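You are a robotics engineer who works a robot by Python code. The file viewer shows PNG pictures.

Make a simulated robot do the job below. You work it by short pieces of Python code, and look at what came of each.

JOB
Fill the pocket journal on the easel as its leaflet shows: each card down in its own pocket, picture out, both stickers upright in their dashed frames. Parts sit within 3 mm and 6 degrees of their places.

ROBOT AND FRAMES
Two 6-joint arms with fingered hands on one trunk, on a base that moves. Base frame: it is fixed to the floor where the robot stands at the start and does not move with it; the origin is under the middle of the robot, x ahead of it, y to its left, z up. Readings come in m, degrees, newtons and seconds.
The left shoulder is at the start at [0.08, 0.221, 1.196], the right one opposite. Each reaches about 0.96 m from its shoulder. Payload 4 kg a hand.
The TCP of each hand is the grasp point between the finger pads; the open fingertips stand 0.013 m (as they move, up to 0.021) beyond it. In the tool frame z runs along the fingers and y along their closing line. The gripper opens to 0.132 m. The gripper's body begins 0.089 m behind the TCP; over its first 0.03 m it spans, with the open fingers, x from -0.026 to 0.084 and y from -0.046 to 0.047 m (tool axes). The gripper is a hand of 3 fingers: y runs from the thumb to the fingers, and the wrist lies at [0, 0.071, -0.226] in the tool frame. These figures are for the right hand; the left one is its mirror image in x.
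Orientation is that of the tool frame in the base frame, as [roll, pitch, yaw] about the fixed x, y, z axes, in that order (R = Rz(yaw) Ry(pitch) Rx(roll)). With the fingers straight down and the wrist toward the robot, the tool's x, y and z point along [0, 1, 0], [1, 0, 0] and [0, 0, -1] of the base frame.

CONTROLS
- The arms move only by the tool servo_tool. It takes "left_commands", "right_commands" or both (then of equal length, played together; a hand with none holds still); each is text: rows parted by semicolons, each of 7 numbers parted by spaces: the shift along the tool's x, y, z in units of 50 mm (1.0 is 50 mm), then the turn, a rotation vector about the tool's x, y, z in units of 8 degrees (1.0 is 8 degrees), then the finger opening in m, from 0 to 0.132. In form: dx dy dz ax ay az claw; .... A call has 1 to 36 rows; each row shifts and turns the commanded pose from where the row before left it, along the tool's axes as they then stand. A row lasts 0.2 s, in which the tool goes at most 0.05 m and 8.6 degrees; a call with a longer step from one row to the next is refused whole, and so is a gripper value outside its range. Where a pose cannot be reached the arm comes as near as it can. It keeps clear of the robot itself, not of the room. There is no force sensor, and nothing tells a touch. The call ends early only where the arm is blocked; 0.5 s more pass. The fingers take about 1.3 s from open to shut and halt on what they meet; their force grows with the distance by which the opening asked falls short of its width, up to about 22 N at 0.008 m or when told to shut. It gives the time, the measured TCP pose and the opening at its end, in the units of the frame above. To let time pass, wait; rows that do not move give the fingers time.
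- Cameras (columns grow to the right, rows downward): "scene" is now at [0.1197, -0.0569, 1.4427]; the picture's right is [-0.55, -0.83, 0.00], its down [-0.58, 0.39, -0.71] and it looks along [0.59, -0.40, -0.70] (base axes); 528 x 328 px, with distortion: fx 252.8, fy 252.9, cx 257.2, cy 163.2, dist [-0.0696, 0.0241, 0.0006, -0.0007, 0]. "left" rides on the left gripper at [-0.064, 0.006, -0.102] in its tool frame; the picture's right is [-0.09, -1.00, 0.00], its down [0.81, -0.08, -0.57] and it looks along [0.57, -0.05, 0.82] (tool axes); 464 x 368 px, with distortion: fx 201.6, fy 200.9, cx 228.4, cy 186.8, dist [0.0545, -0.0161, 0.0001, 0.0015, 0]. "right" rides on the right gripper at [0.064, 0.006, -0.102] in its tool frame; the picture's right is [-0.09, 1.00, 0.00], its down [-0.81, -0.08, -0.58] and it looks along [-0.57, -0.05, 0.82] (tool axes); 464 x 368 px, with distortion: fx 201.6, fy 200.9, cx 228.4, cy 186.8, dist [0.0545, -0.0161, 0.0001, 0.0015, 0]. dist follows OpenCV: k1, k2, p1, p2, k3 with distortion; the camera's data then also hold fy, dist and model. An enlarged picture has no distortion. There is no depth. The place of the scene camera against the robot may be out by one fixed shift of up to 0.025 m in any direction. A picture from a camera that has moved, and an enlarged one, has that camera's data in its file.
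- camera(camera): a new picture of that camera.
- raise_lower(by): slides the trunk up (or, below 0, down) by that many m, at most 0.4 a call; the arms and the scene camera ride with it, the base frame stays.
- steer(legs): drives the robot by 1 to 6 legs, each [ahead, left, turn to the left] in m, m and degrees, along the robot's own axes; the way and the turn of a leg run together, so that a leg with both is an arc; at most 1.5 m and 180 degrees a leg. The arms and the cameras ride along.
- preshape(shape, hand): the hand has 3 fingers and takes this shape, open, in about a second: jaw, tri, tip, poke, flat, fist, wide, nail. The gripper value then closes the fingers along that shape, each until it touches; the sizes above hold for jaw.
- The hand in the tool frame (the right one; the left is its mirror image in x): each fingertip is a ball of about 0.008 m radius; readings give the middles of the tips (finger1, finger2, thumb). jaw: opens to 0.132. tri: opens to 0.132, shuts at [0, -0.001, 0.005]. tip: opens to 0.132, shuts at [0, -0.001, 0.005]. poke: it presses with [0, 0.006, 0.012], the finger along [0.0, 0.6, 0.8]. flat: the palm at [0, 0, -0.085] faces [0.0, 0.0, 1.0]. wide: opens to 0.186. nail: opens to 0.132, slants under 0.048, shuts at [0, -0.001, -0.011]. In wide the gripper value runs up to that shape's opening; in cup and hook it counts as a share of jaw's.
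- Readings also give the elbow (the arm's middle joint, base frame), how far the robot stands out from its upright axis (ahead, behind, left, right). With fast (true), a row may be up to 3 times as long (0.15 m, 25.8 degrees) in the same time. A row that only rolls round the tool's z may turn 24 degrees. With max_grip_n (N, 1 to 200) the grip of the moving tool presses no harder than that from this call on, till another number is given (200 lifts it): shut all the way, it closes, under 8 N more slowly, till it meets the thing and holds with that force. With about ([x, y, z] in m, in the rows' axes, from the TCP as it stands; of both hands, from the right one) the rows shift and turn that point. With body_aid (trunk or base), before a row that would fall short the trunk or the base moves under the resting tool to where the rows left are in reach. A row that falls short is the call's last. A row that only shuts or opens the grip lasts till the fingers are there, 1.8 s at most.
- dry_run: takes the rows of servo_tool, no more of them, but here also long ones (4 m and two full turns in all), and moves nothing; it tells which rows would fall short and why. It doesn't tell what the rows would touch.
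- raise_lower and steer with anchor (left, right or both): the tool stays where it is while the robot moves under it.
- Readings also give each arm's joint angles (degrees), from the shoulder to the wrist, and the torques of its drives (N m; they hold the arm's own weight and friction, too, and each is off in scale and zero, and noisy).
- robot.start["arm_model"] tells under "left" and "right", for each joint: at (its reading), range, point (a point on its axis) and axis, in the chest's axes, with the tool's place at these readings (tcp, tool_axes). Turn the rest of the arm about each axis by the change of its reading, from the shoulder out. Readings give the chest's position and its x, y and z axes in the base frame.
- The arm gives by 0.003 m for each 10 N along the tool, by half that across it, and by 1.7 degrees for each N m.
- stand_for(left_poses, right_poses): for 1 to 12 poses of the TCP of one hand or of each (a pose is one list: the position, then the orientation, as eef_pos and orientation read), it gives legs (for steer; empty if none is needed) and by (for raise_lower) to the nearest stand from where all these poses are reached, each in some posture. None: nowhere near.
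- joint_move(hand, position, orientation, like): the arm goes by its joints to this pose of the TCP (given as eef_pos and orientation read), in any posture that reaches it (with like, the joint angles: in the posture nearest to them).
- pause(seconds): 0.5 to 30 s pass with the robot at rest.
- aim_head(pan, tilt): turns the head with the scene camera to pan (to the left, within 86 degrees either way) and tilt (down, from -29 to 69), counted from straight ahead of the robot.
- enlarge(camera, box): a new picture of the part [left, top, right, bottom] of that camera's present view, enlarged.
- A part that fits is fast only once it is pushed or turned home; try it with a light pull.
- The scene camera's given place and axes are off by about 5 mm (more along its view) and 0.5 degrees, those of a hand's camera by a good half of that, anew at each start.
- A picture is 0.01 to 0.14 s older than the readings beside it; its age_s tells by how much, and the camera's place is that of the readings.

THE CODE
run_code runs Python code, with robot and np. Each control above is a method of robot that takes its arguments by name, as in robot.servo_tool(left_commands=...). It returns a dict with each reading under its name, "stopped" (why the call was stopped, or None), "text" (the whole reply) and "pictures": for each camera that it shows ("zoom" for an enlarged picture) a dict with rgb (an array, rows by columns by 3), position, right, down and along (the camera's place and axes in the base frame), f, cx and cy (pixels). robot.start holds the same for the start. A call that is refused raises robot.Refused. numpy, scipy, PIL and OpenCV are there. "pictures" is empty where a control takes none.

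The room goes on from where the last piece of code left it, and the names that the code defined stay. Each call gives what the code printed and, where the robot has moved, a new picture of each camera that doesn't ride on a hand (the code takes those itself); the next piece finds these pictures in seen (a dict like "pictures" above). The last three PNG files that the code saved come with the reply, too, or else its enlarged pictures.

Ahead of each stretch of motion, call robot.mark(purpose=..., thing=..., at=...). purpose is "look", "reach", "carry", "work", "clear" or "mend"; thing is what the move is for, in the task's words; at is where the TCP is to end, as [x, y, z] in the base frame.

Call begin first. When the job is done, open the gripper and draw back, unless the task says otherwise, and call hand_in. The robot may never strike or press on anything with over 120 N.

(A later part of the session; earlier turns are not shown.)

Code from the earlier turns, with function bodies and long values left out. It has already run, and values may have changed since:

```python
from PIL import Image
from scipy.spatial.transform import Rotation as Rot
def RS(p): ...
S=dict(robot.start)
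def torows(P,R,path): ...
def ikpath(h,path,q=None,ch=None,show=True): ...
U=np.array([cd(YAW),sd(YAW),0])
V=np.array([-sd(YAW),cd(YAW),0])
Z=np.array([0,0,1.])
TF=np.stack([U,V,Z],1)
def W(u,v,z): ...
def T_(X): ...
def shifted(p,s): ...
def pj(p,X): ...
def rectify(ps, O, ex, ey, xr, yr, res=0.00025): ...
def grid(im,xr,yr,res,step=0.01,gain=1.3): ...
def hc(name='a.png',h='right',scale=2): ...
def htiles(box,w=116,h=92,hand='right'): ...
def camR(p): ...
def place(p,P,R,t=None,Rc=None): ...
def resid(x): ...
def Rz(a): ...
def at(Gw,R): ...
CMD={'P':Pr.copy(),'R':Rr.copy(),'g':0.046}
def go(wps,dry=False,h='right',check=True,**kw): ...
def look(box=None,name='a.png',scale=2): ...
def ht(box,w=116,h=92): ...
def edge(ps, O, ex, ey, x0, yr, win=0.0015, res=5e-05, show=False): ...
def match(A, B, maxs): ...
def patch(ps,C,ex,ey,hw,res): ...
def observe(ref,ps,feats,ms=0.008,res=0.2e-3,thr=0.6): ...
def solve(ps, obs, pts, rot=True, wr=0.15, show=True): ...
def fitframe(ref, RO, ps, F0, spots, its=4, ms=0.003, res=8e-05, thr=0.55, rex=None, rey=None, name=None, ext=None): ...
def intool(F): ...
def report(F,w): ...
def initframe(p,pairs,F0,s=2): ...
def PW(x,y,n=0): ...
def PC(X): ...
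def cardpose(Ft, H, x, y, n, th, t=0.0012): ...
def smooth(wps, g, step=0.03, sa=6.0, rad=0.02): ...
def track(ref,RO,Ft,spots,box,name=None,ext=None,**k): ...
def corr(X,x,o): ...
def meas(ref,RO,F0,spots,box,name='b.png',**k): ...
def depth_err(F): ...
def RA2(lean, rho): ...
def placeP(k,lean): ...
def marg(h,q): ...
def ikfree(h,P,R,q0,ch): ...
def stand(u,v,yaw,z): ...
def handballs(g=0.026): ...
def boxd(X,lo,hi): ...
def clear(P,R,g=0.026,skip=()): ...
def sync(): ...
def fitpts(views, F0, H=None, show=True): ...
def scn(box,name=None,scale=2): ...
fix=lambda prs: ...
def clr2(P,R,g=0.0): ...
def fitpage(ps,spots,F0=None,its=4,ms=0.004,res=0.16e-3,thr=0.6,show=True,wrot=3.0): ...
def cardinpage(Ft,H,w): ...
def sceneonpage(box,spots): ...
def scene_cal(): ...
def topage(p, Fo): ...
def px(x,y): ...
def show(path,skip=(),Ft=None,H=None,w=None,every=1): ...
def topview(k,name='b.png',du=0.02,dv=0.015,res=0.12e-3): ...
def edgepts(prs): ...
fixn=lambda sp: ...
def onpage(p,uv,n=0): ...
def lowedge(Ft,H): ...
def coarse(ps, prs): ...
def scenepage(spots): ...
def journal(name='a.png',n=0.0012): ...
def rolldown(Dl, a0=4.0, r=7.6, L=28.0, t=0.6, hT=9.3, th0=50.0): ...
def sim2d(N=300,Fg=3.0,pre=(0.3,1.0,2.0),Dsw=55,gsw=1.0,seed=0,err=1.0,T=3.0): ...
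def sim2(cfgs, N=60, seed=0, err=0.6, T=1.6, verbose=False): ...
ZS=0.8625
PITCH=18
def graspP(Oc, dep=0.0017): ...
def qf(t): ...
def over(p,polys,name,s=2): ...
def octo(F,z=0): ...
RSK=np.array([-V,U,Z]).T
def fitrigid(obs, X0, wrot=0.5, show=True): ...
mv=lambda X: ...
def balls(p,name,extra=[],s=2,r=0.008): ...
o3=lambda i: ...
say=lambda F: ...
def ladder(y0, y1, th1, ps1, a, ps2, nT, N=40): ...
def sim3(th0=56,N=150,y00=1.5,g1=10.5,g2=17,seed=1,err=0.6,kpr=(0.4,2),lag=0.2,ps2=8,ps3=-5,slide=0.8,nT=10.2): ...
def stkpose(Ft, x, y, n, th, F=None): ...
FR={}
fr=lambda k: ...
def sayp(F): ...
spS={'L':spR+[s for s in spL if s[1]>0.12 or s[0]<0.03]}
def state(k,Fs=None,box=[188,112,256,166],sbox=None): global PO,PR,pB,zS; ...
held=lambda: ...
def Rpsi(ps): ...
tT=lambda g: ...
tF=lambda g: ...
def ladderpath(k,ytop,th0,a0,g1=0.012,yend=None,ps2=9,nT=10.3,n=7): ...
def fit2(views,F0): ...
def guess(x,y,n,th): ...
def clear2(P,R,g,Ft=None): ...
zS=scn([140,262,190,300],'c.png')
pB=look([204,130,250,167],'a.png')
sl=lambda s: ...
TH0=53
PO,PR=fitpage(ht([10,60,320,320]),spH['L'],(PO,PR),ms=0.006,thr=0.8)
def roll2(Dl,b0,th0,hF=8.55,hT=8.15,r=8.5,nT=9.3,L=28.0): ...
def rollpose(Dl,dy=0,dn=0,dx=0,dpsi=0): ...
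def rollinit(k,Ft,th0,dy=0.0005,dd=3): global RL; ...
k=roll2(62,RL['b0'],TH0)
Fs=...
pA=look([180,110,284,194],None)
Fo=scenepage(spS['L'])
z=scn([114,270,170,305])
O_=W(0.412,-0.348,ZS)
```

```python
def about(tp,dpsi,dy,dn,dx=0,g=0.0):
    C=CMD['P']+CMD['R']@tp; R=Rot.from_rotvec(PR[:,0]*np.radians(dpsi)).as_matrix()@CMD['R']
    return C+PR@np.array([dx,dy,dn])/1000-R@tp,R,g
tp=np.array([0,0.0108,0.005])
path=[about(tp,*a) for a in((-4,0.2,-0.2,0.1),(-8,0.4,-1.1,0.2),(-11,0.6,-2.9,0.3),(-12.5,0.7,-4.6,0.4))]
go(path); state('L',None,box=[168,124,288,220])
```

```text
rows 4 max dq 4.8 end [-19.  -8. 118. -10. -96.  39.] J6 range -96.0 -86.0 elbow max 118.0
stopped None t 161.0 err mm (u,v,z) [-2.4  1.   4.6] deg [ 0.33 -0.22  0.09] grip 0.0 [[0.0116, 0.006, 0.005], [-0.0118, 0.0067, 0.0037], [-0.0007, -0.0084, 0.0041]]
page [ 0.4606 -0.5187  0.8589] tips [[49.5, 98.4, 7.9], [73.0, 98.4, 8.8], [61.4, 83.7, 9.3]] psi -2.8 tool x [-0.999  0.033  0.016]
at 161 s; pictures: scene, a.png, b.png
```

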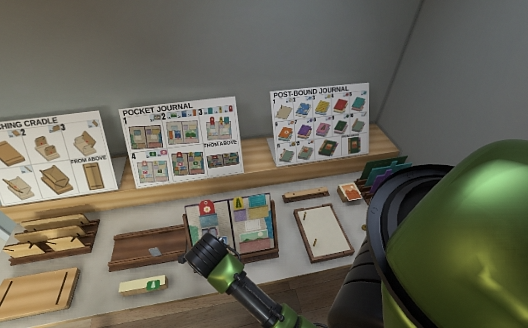

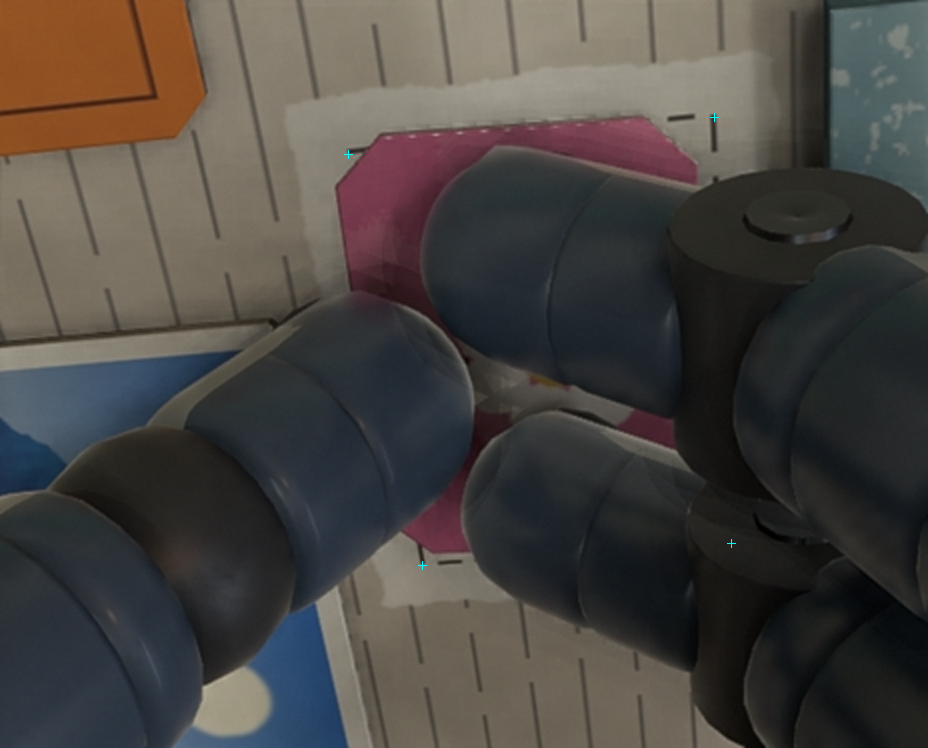

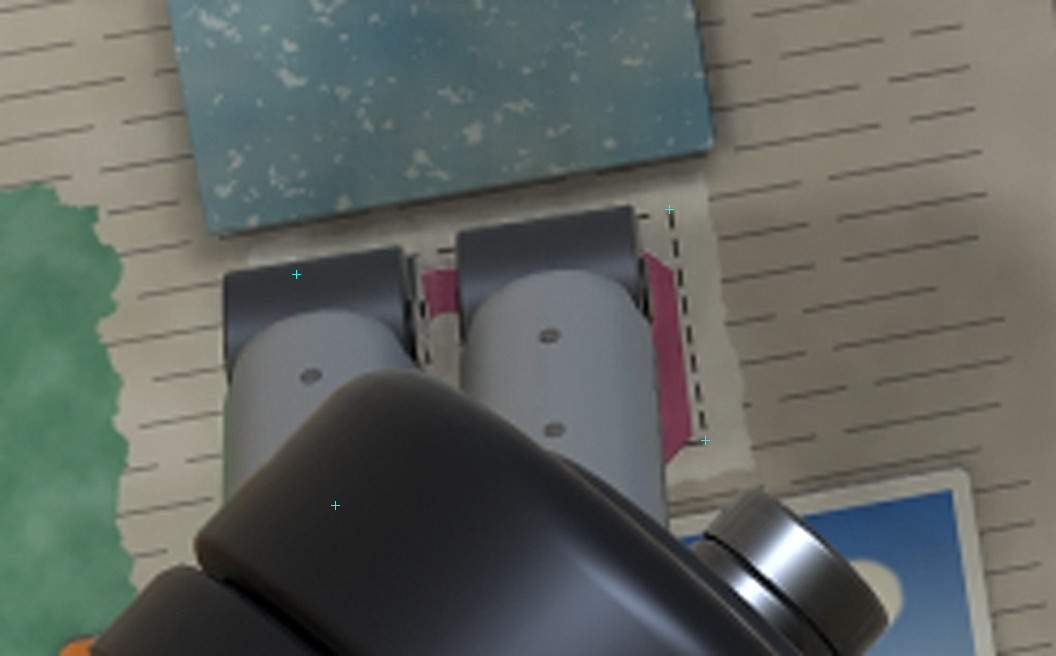

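```python
Fs=fit2([(pB,[(6,(645,117)),(7,(382,134)),(0,(336,188)),(5,(697,163)),(2,(434,553))],0.08),(zS,[(3,(672,268)),(2,(692,437))],0.15)],guess(0.063,0.111,0,0))
print('centre',PC(Fs[0])*1000,'frame',np.array(FR['L'])*1000); print(S['right_joint torques'])
TH=ht([150,110,300,240]); xr=(0.035,0.095);yr=(0.074,0.122)
Image.fromarray(grid(rectify(TH,PW(0,0,0.0003),PR[:,0],PR[:,1],xr,yr,0.06e-3),xr,yr,0.06e-3,0.005,1.2)).save('a.png')
```

```text
res [0.7 1.  1.1 0.9 1.2 0.7 2.9]
top edge (x,y,n) [ 63.25 110.56  -0.36] theta 0.6 turn -2.2 roll -0.1
  tip in sticker axes [-13.2   1.2   7.6]
  tip in sticker axes [10.2  2.1  8.6]
  tip in sticker axes [ -0.8 -13.    8.9]
  corners [[46.2, 83.2, -0.0], [78.1, 82.0, -0.1], [82.3, 85.8, -0.1], [83.1, 105.8, -0.4], [79.2, 109.9, -0.4], [47.3, 111.2, -0.3], [43.1, 107.3, -0.3], [42.3, 87.4, -0.1]]
centre [62.7024 96.5755  0.2883] frame [63.7227 98.5186]
[1.17, 6.22, -0.34, 7.07, -0.44, 0.47, 0.25]
at 161 s; pictures: a.png
```

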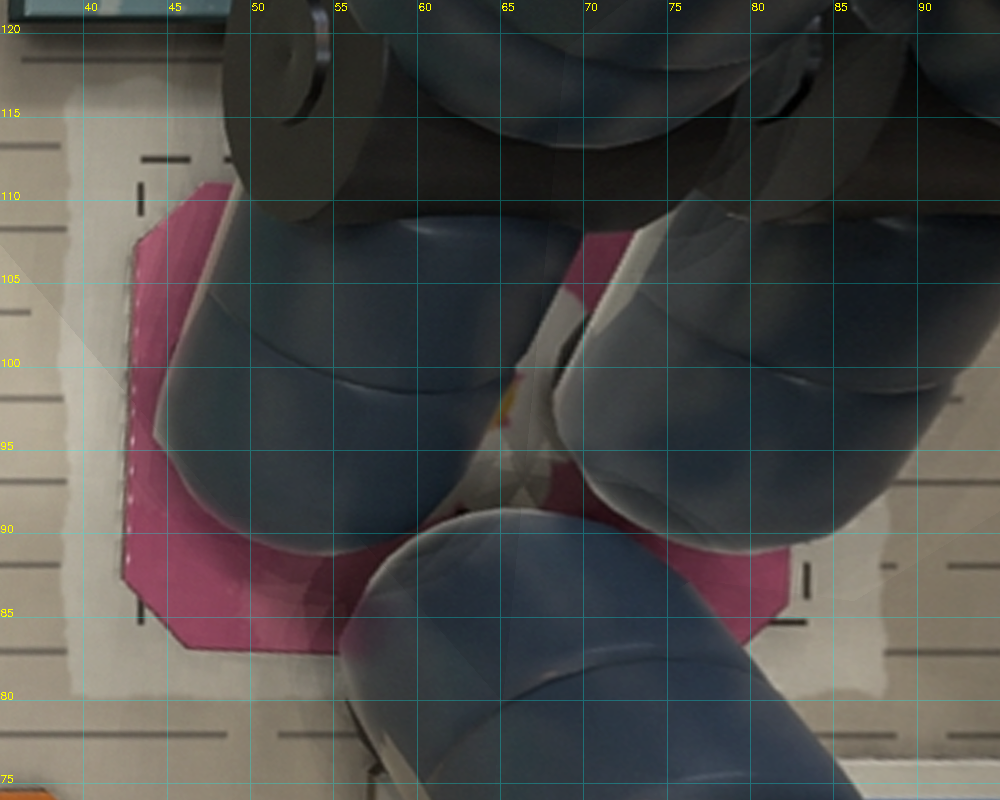

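```python
C=PW(0.0627,0.0966,0); Q=Rot.from_rotvec(PR[:,2]*np.radians(2.0)).as_matrix()
P1=C+Q@(CMD['P']-C)+PR@np.array([0.0013,0.0026,0]); R1=Q@CMD['R']
go([(P1,R1,0.0,0.001)]); state('L',None,box=[168,124,288,220])
TH=ht([150,110,300,240]); Image.fromarray(grid(rectify(TH,PW(0,0,0.0003),PR[:,0],PR[:,1],xr,yr,0.06e-3),xr,yr,0.06e-3,0.005,1.2)).save('a.png'); print(S['right_joint torques'])
```

```text
rows 3 max dq 1.5 end [-19.  -8. 118. -11. -97.  38.] J6 range -97.0 -96.0 elbow max 118.0
stopped None t 161.9 err mm (u,v,z) [-2.2  1.9  2.4] deg [ 0.36 -0.04 -0.3 ] grip 0.0 [[0.0125, 0.0065, 0.0043], [-0.0115, 0.0055, 0.0044], [0.0002, -0.0084, 0.0029]]
page [ 0.461  -0.5193  0.8602] tips [[49.6, 99.6, 8.3], [73.6, 98.5, 7.9], [61.9, 84.8, 10.3]] psi -2.9 tool x [-1.     0.002  0.013]
[1.04, 7.58, -0.61, 7.06, -1.18, 0.68, 0.37]
at 162 s; pictures: scene, b.png, a.png
```

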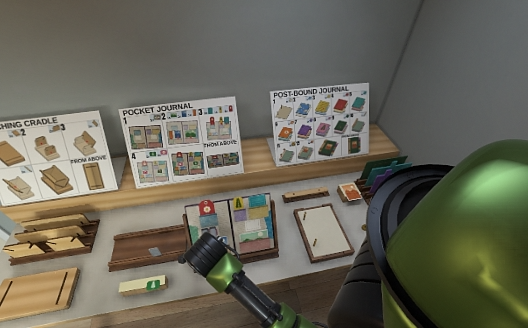

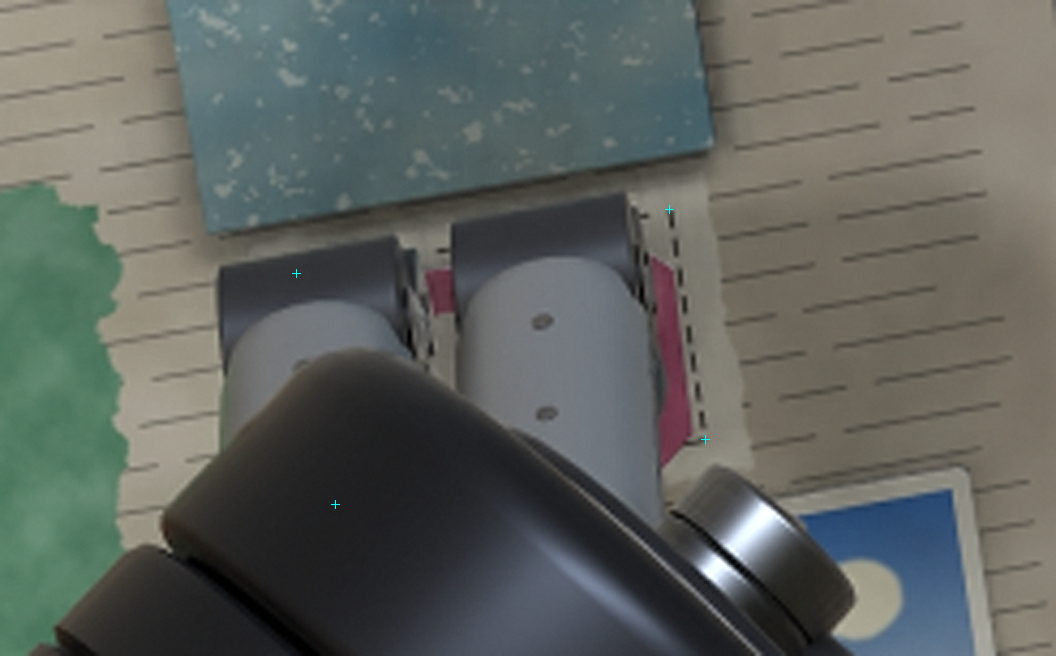

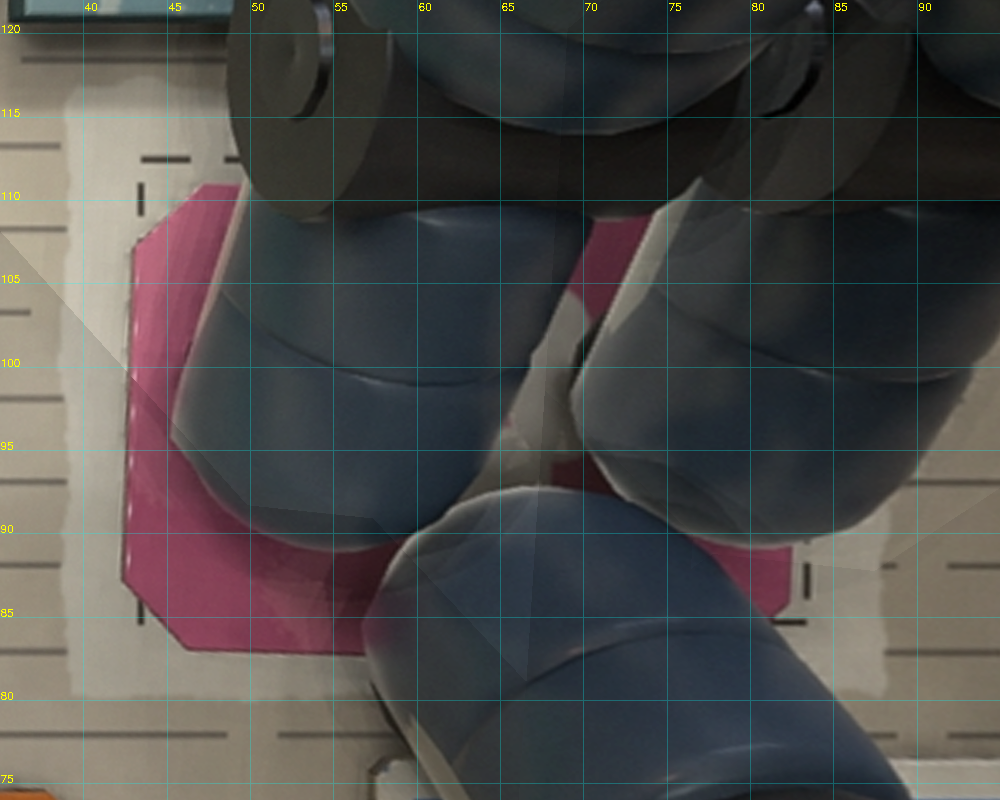

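```python
go([(CMD['P']+PR@np.array([0,0.0004,0.0016]),CMD['R'],0.0,0.001)]); state('L',None,box=[168,124,288,220])
TH=ht([150,110,300,240]); Image.fromarray(grid(rectify(TH,PW(0,0,0.0003),PR[:,0],PR[:,1],xr,yr,0.06e-3),xr,yr,0.06e-3,0.005,1.2)).save('a.png'); print(S['right_joint torques'])
```

```text
rows 2 max dq 1.1 end [-19.  -8. 118. -11. -97.  38.] J6 range -97.0 -97.0 elbow max 118.0
stopped None t 162.6 err mm (u,v,z) [-1.6  0.3  3. ] deg [ 0.36 -0.04 -0.4 ] grip 0.0 [[0.0125, 0.0065, 0.0043], [-0.0115, 0.0055, 0.0044], [0.0002, -0.0084, 0.0029]]
page [ 0.4593 -0.5183  0.8604] tips [[50.6, 100.6, 8.3], [74.5, 99.6, 8.0], [62.9, 85.8, 10.3]] psi -2.9 tool x [-1.     0.002  0.012]
[0.96, 6.43, -0.3, 7.9, -0.8, 0.57, 0.29]
at 163 s; pictures: scene, b.png, a.png
```

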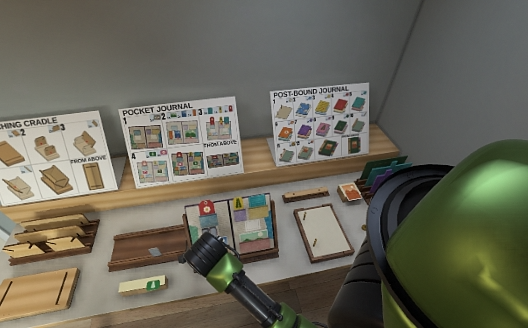

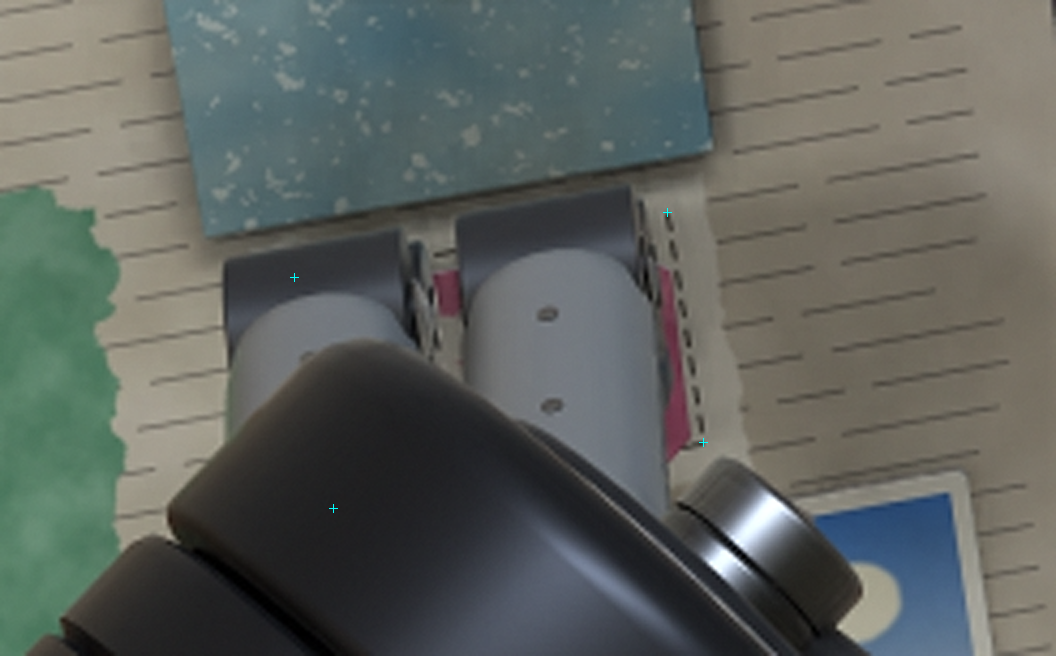

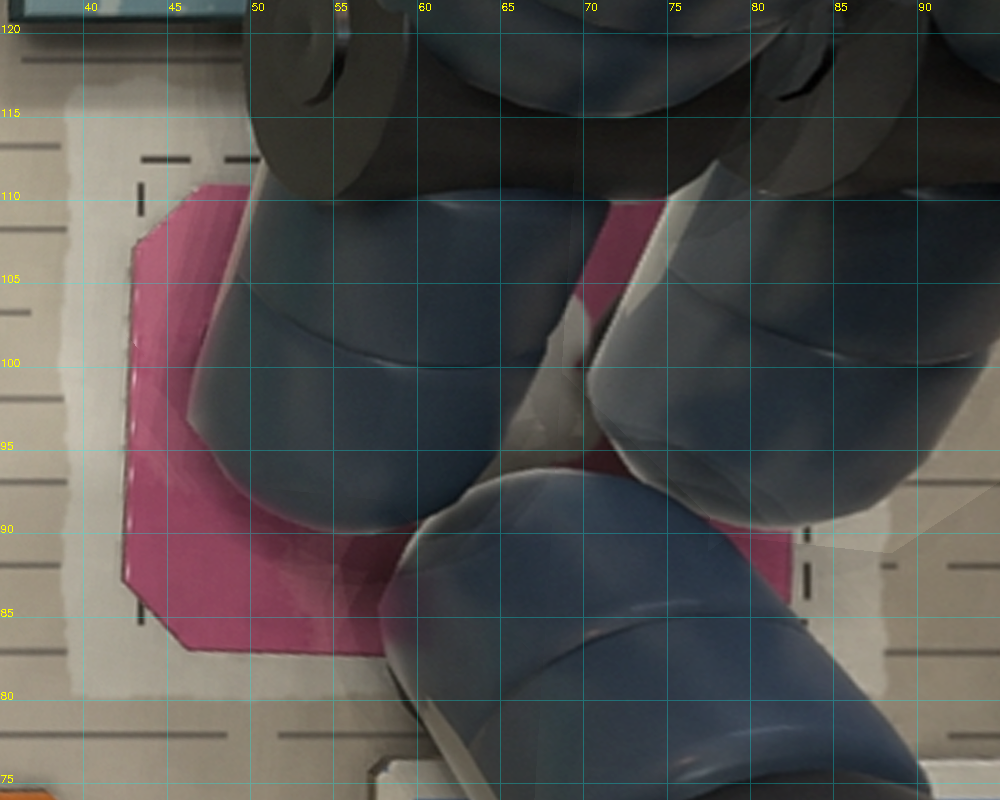

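```python
P0,R0=CMD['P'].copy(),CMD['R'].copy()
robot.mark(purpose='work',thing='pink flower sticker',at=(P0-PR[:,2]*0.003).tolist())
Pd=P0+PR@np.array([-0.0005,-0.001,-0.003])
go([(Pd,R0,0.0,0.002),(Pd,R0,0.0,0.002)]); print(S['right_joint torques'])
robot.mark(purpose='clear',thing='pink flower sticker',at=(P0+PR[:,2]*0.03).tolist())
go([(P0+PR[:,2]*0.004,R0,0.0,0.008),(P0+PR[:,2]*0.03,Rot.from_rotvec(PR[:,0]*np.radians(4)).as_matrix()@R0,0.008,0.014)],max_grip_n=6)
state('L',None,box=[150,90,290,202])
TH=ht([150,90,300,220]); Image.fromarray(grid(rectify(TH,PW(0,0,0.0003),PR[:,0],PR[:,1],xr,yr,0.06e-3),xr,yr,0.06e-3,0.005,1.2)).save('c.png')
```

```text
rows 3 max dq 1.5 end [-19.  -8. 118. -11. -97.  38.] J6 range -97.0 -97.0 elbow max 118.0
stopped None t 163.2 err mm (u,v,z) [-3.6 -0.2  5.1] deg [ 0.36 -0.34 -0.2 ] grip 0.0 [[0.0125, 0.0065, 0.0043], [-0.0115, 0.0055, 0.0044], [0.0002, -0.0084, 0.0029]]
[0.46, 6.56, -0.31, 6.04, -0.46, 0.88, 0.2]
rows 3 max dq 2.4 end [-24. -12. 123. -15. -96.  42.] J6 range -98.0 -96.0 elbow max 123.0
stopped None t 165.2 err mm (u,v,z) [-0.9  0.3  1.9] deg [-0.   -0.04  0.17] grip 0.0067 [[0.0121, 0.0114, 0.0056], [-0.012, 0.0124, 0.0062], [0.0, -0.0129, 0.0038]]
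page [ 0.4597 -0.5174  0.8615] tips [[50.9, 105.3, 37.2], [75.0, 106.5, 36.3], [63.2, 81.1, 38.4]] psi 1.0 tool x [-1.    -0.009  0.013]
at 165 s; pictures: scene, a.png, b.png, c.png
```

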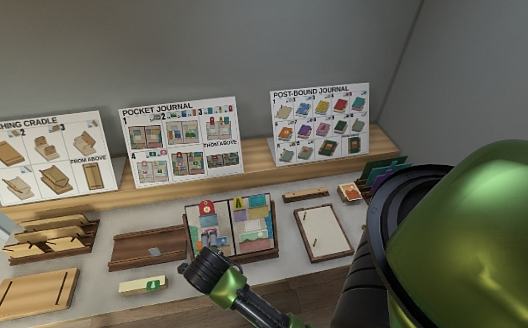

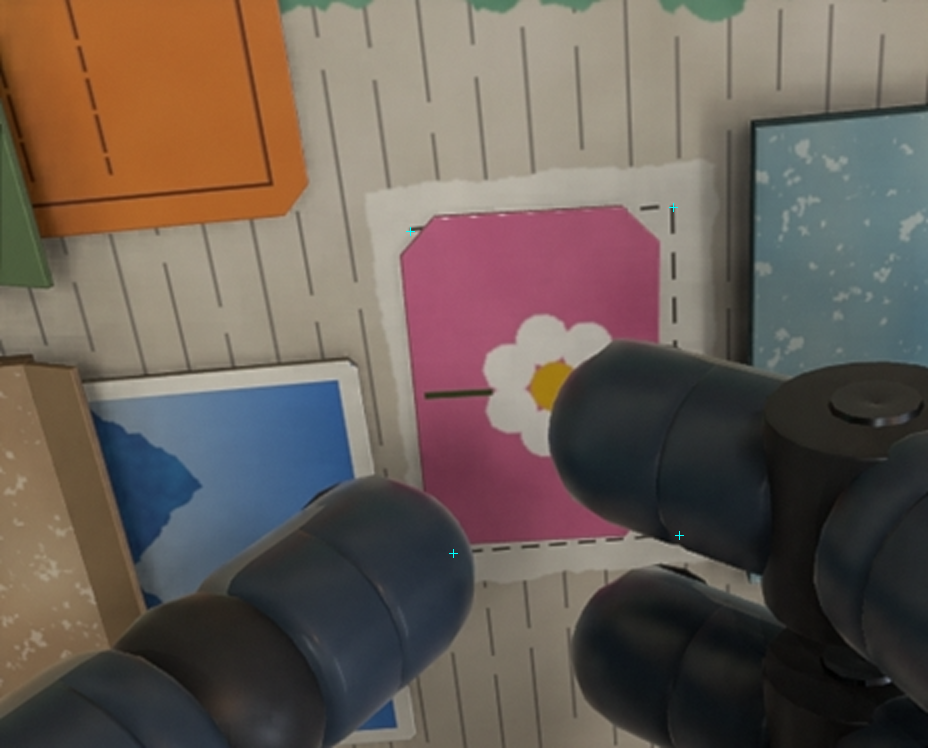

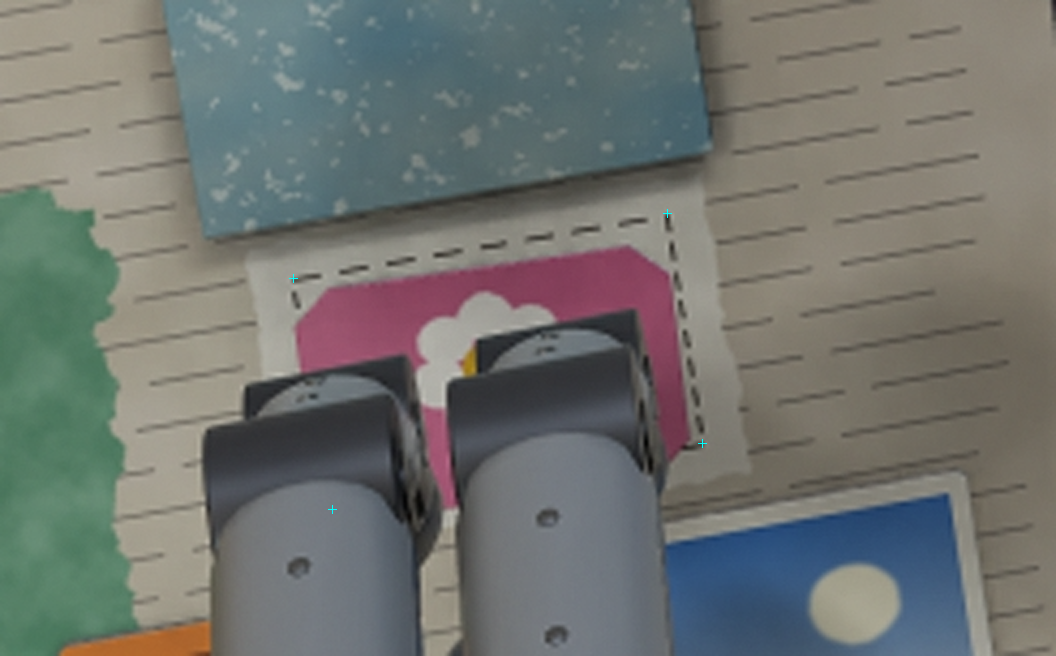

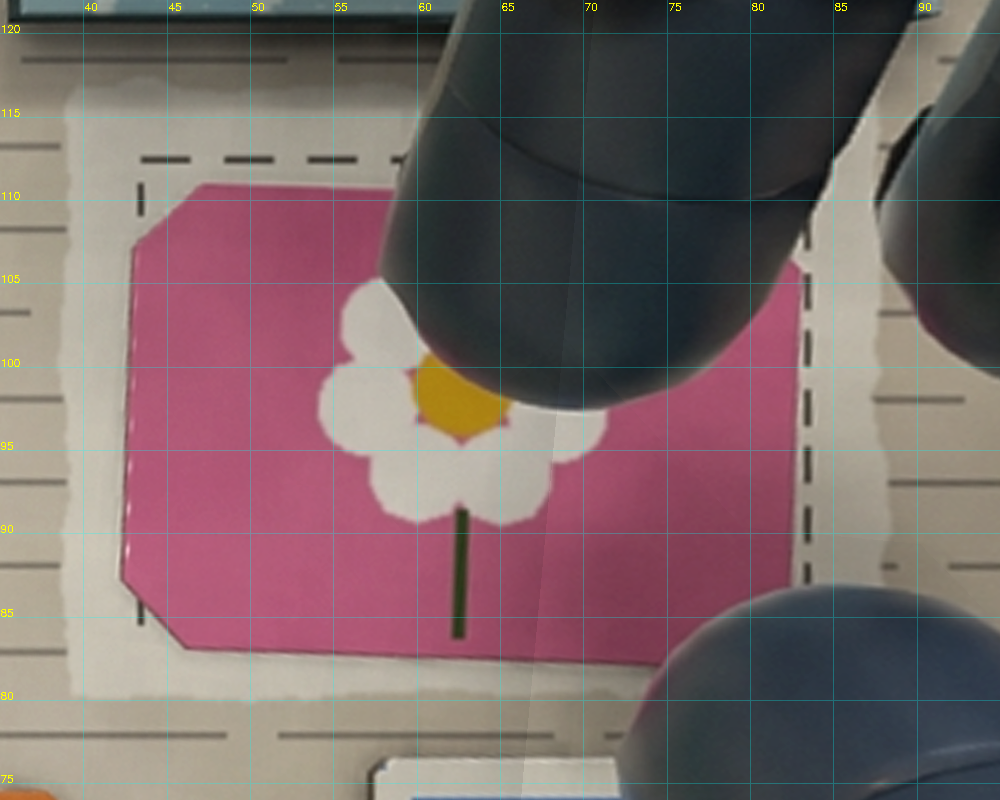

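```python
sync()
Rg=Rot.from_rotvec(Z*np.radians(-0.3)).as_matrix()@TF@RS(-PITCH)
Oc=W(0.4105,-0.382,0.8607); Pg=graspP(Oc,0.0018); Ppre=Pg-Rg[:,2]*0.014
R0=CMD['R']; sl=lambda s:R0@Rot.from_rotvec(Rot.from_matrix(R0.T@Rg).as_rotvec()*s).as_matrix()
path=smooth([(W(0.40,-0.50,0.935),sl(0.45)),(Pg-Rg[:,2]*0.042,Rg),(Ppre,Rg)],0.008,step=0.028,rad=0.035)
qs=ikpath('right',path,show=False); print([clear2(P,R,0.008)[0] for P,R,g in path])
d=robot.dry_run(right_commands=torows(CMD['P'],CMD['R'],path))['text']; print(d)
if d.startswith('every row'):
    robot.mark(purpose='reach',thing='green fern sticker',at=Pg.tolist())
    go(path); sync(); pA=look([180,112,284,196],None); balls(pA,'a.png',[octo((Oc,RSK))],r=0.0086); z=scn([130,266,174,296],'b.png',2)
```

```text
[(36.4, 'page'), (43.4, 'page'), (46.9, 'rail'), (53.5, 'ledge'), (53.5, 'ledge'), (54.7, 'ledge'), (54.6, 'block'), (33.9, 'block'), (22.9, 'block'), (24.2, 'block'), (25.1, 'block'), (15.6, 'block'), (3.3, 'block')]
every row is in reach
right fingertips at the last pose, as now bent (base frame): [[0.43, -0.327, 0.877], [0.432, -0.351, 0.877], [0.422, -0.34, 0.854]]
rows 13 max dq 5.4 end [-56.   6.  81. -31. -82.  81.] J6 range -95.0 -82.0 elbow max 123.0
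stopped None t 168.9 err mm (u,v,z) [1.3 1.9 2.2] deg [ 0.2 -0.  -0.3] grip 0.0068 [[0.0121, 0.0114, 0.0056], [-0.012, 0.0124, 0.0062], [0.0, -0.0129, 0.0038]]
at 169 s; pictures: scene, a.png, b.png
```

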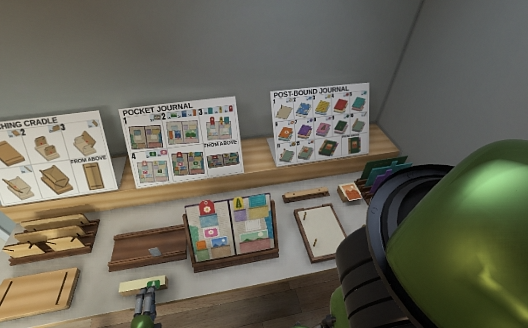

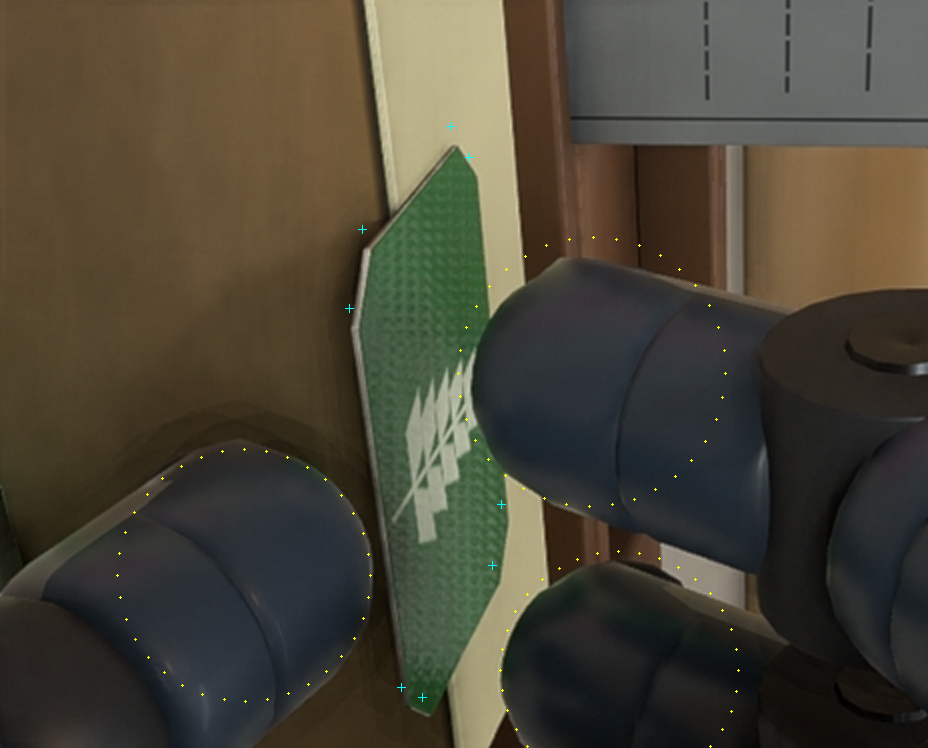

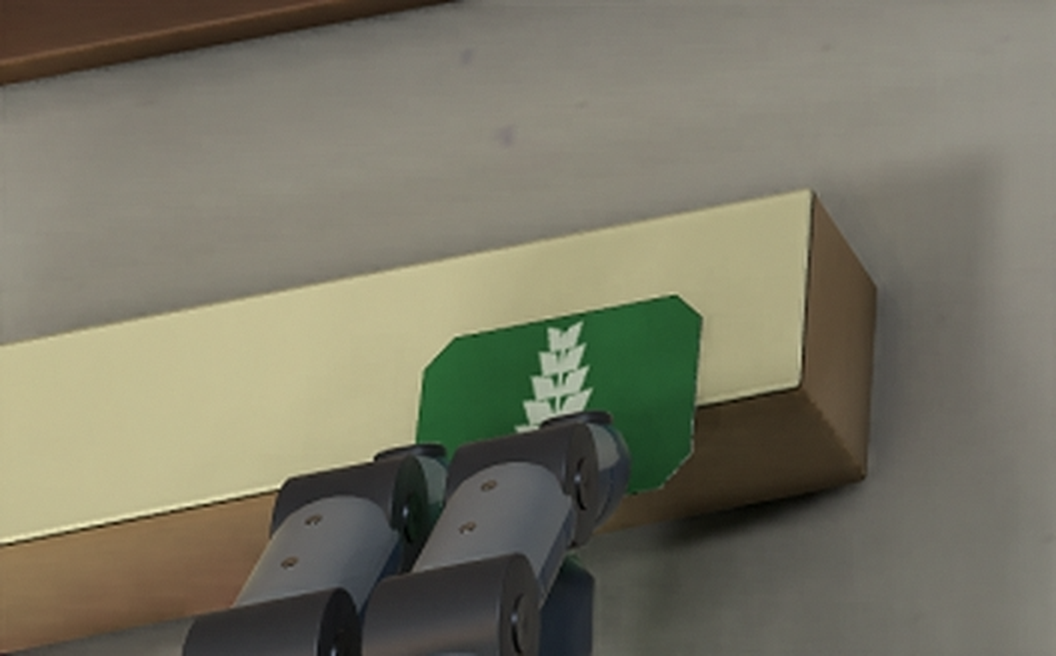

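```python
Op=octo((Oc,RSK))
obs=[(pA,Op[6],(457,146)),(pA,Op[5],(477,177)),(pA,Op[7],(370,250)),(pA,Op[0],(358,329)),(pA,Op[1],(409,707)),(pA,Op[2],(430,716)),(pA,Op[3],(499,581)),(pA,Op[4],(509,521))]
dt_,dR=fitrigid(obs,Oc,wrot=30); Fs=(Oc+dt_,dR@RSK)
Pg=graspP(Fs[0],0.0018)+Z*0.0012; print('to go',(T_(Pg-CMD['P'])*1000).round(2))
go(smooth([(Pg-Rg[:,2]*0.006,Rg),(Pg,Rg)],0.008,step=0.005,rad=0.004))
pA=look([180,118,284,202],None); balls(pA,'a.png',[octo(Fs)],r=0.0086)
```

```text
res [0.07 0.05 0.05 0.08 0.07 0.01 0.09 0.09] shift [-0.7  -1.26  0.76] turn [-0.12 -0.03 -0.07]
to go [11.39 -2.7  -4.5 ]
rows 3 max dq 0.7 end [-55.   7.  80. -31. -81.  80.] J6 range -82.0 -81.0 elbow max 81.0
stopped None t 169.9 err mm (u,v,z) [ 0.1 -0.3 -0.5] deg [ 0.1 -0.6  0.2] grip 0.0068 [[0.0121, 0.0114, 0.0056], [-0.012, 0.0124, 0.0062], [0.0, -0.0129, 0.0038]]
at 170 s; pictures: scene, a.png
```

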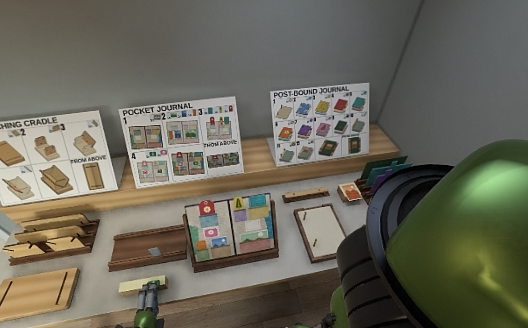

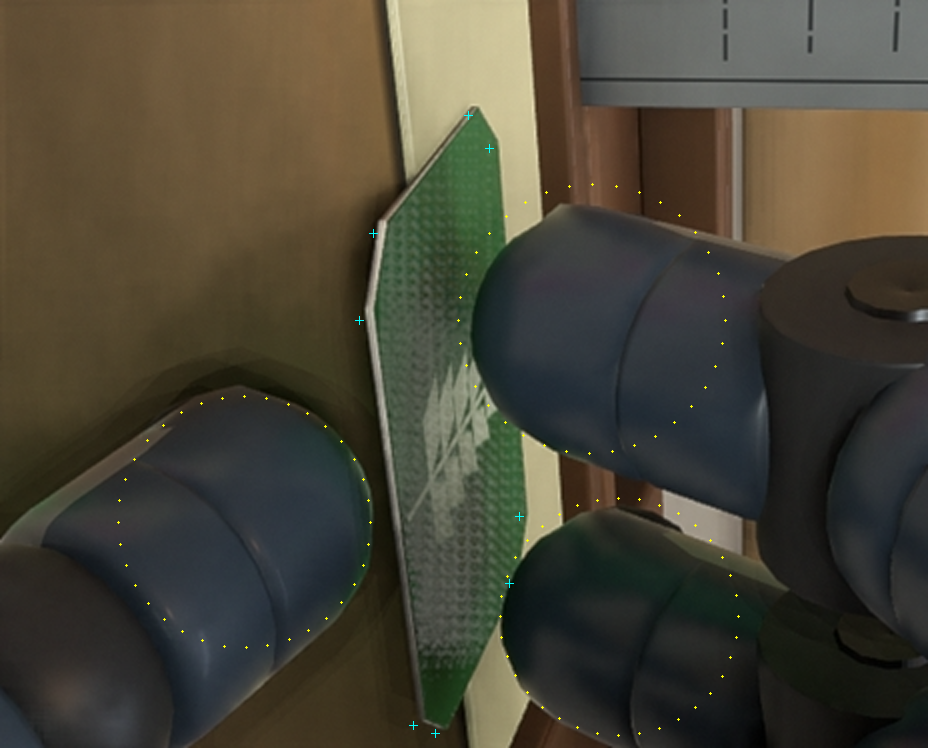

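```python
Op=octo(Fs)
obs=[(pA,Op[6],(477,107)),(pA,Op[5],(497,140)),(pA,Op[7],(386,223)),(pA,Op[0],(373,312)),(pA,Op[1],(425,720)),(pA,Op[2],(447,729))]
dt_,dR=fitrigid(obs,Fs[0],wrot=30); Fs=(Fs[0]+dt_,dR@Fs[1]); say(Fs)
for t in (tT(0.008),tF(0.008)): print('tip in sticker axes',(Fs[1].T@(CMD['P']+CMD['R']@np.array(t)-Fs[0])*1000).round(2))
Pg3=graspP(Fs[0],0.0018); print('to go',(T_(Pg3-CMD['P'])*1000).round(2))
```

```text
res [0.07 0.09 0.05 0.07 0.02 0.04] shift [-0.12  0.69  0.92] turn [-0.12  0.28 -0.  ]
in tool [ 0.75  2.19 13.22] ex [-1.     0.005  0.003] ey [0.004 0.305 0.952]
tip in sticker axes [  0.65 -12.91 -11.72]
tip in sticker axes [ 0.78 -4.78 12.04]
to go [-0.12  0.69 -0.28]
at 170 s; pictures: none, as the robot has not moved
```

```python
Pq=CMD['P']+V*0.0007+Z*0.0015
go([(Pq,Rg,0.0),(Pq,Rg,0.0),(Pq,Rg,0.0)],max_grip_n=1)
pA=look([180,110,284,194],'a.png'); z=scn([130,266,174,296],'b.png',2)
```

```text
rows 3 max dq 0.7 end [-55.   7.  81. -31. -81.  80.] J6 range -81.0 -81.0 elbow max 81.0
stopped None t 170.6 err mm (u,v,z) [ 0.8 -0.4 -0.8] deg [ 0.1 -0.6  0.3] grip 0.0006 [[0.0118, 0.0083, 0.005], [-0.0113, 0.008, 0.0047], [0.0005, -0.0093, 0.004]]
at 171 s; pictures: scene, a.png, b.png
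```

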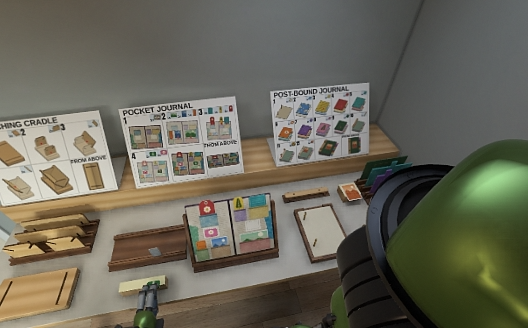

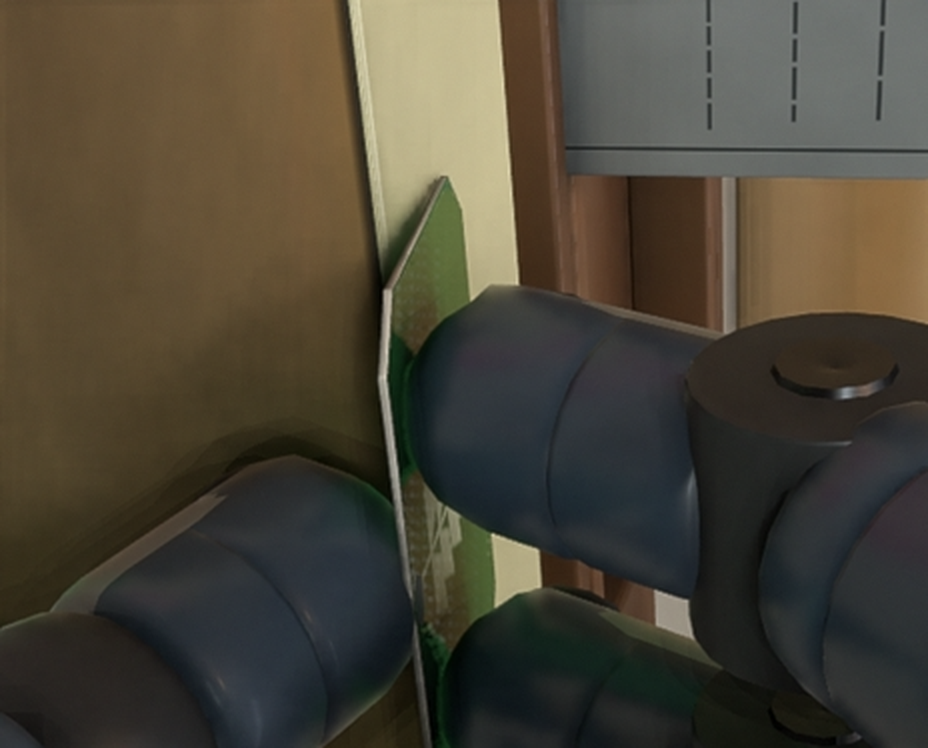

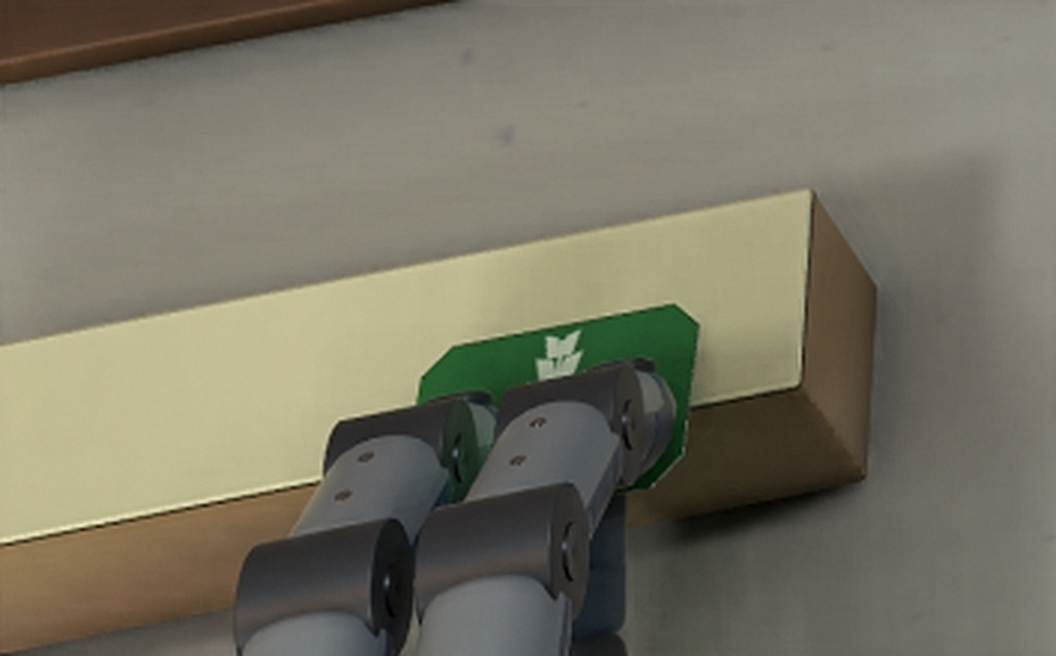

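```python
robot.mark(purpose='carry',thing='green fern sticker',at=PW(0.198,0.095,0.025).tolist())
P0=CMD['P'].copy()
go([(P0+Z*0.0015,Rg,0.0),(P0+Z*0.004,Rg,0.0),(P0+Z*0.007-U*0.001,Rg,0.0),(P0+Z*0.012-U*0.003,Rg,0.0)])
pB=look([204,126,254,166],'a.png'); pC=look([212,172,262,212],'b.png'); zS=scn([138,274,166,292],'c.png',2)
```

```text
rows 4 max dq 1.1 end [-55.   6.  83. -31. -83.  80.] J6 range -83.0 -81.0 elbow max 83.0
stopped None t 171.8 err mm (u,v,z) [ 2.  -0.3 -2. ] deg [ 0.1 -0.5  0.2] grip 0.0005 [[0.0118, 0.0083, 0.005], [-0.0113, 0.008, 0.0047], [0.0005, -0.0093, 0.004]]
at 172 s; pictures: scene, a.png, b.png, c.png
```

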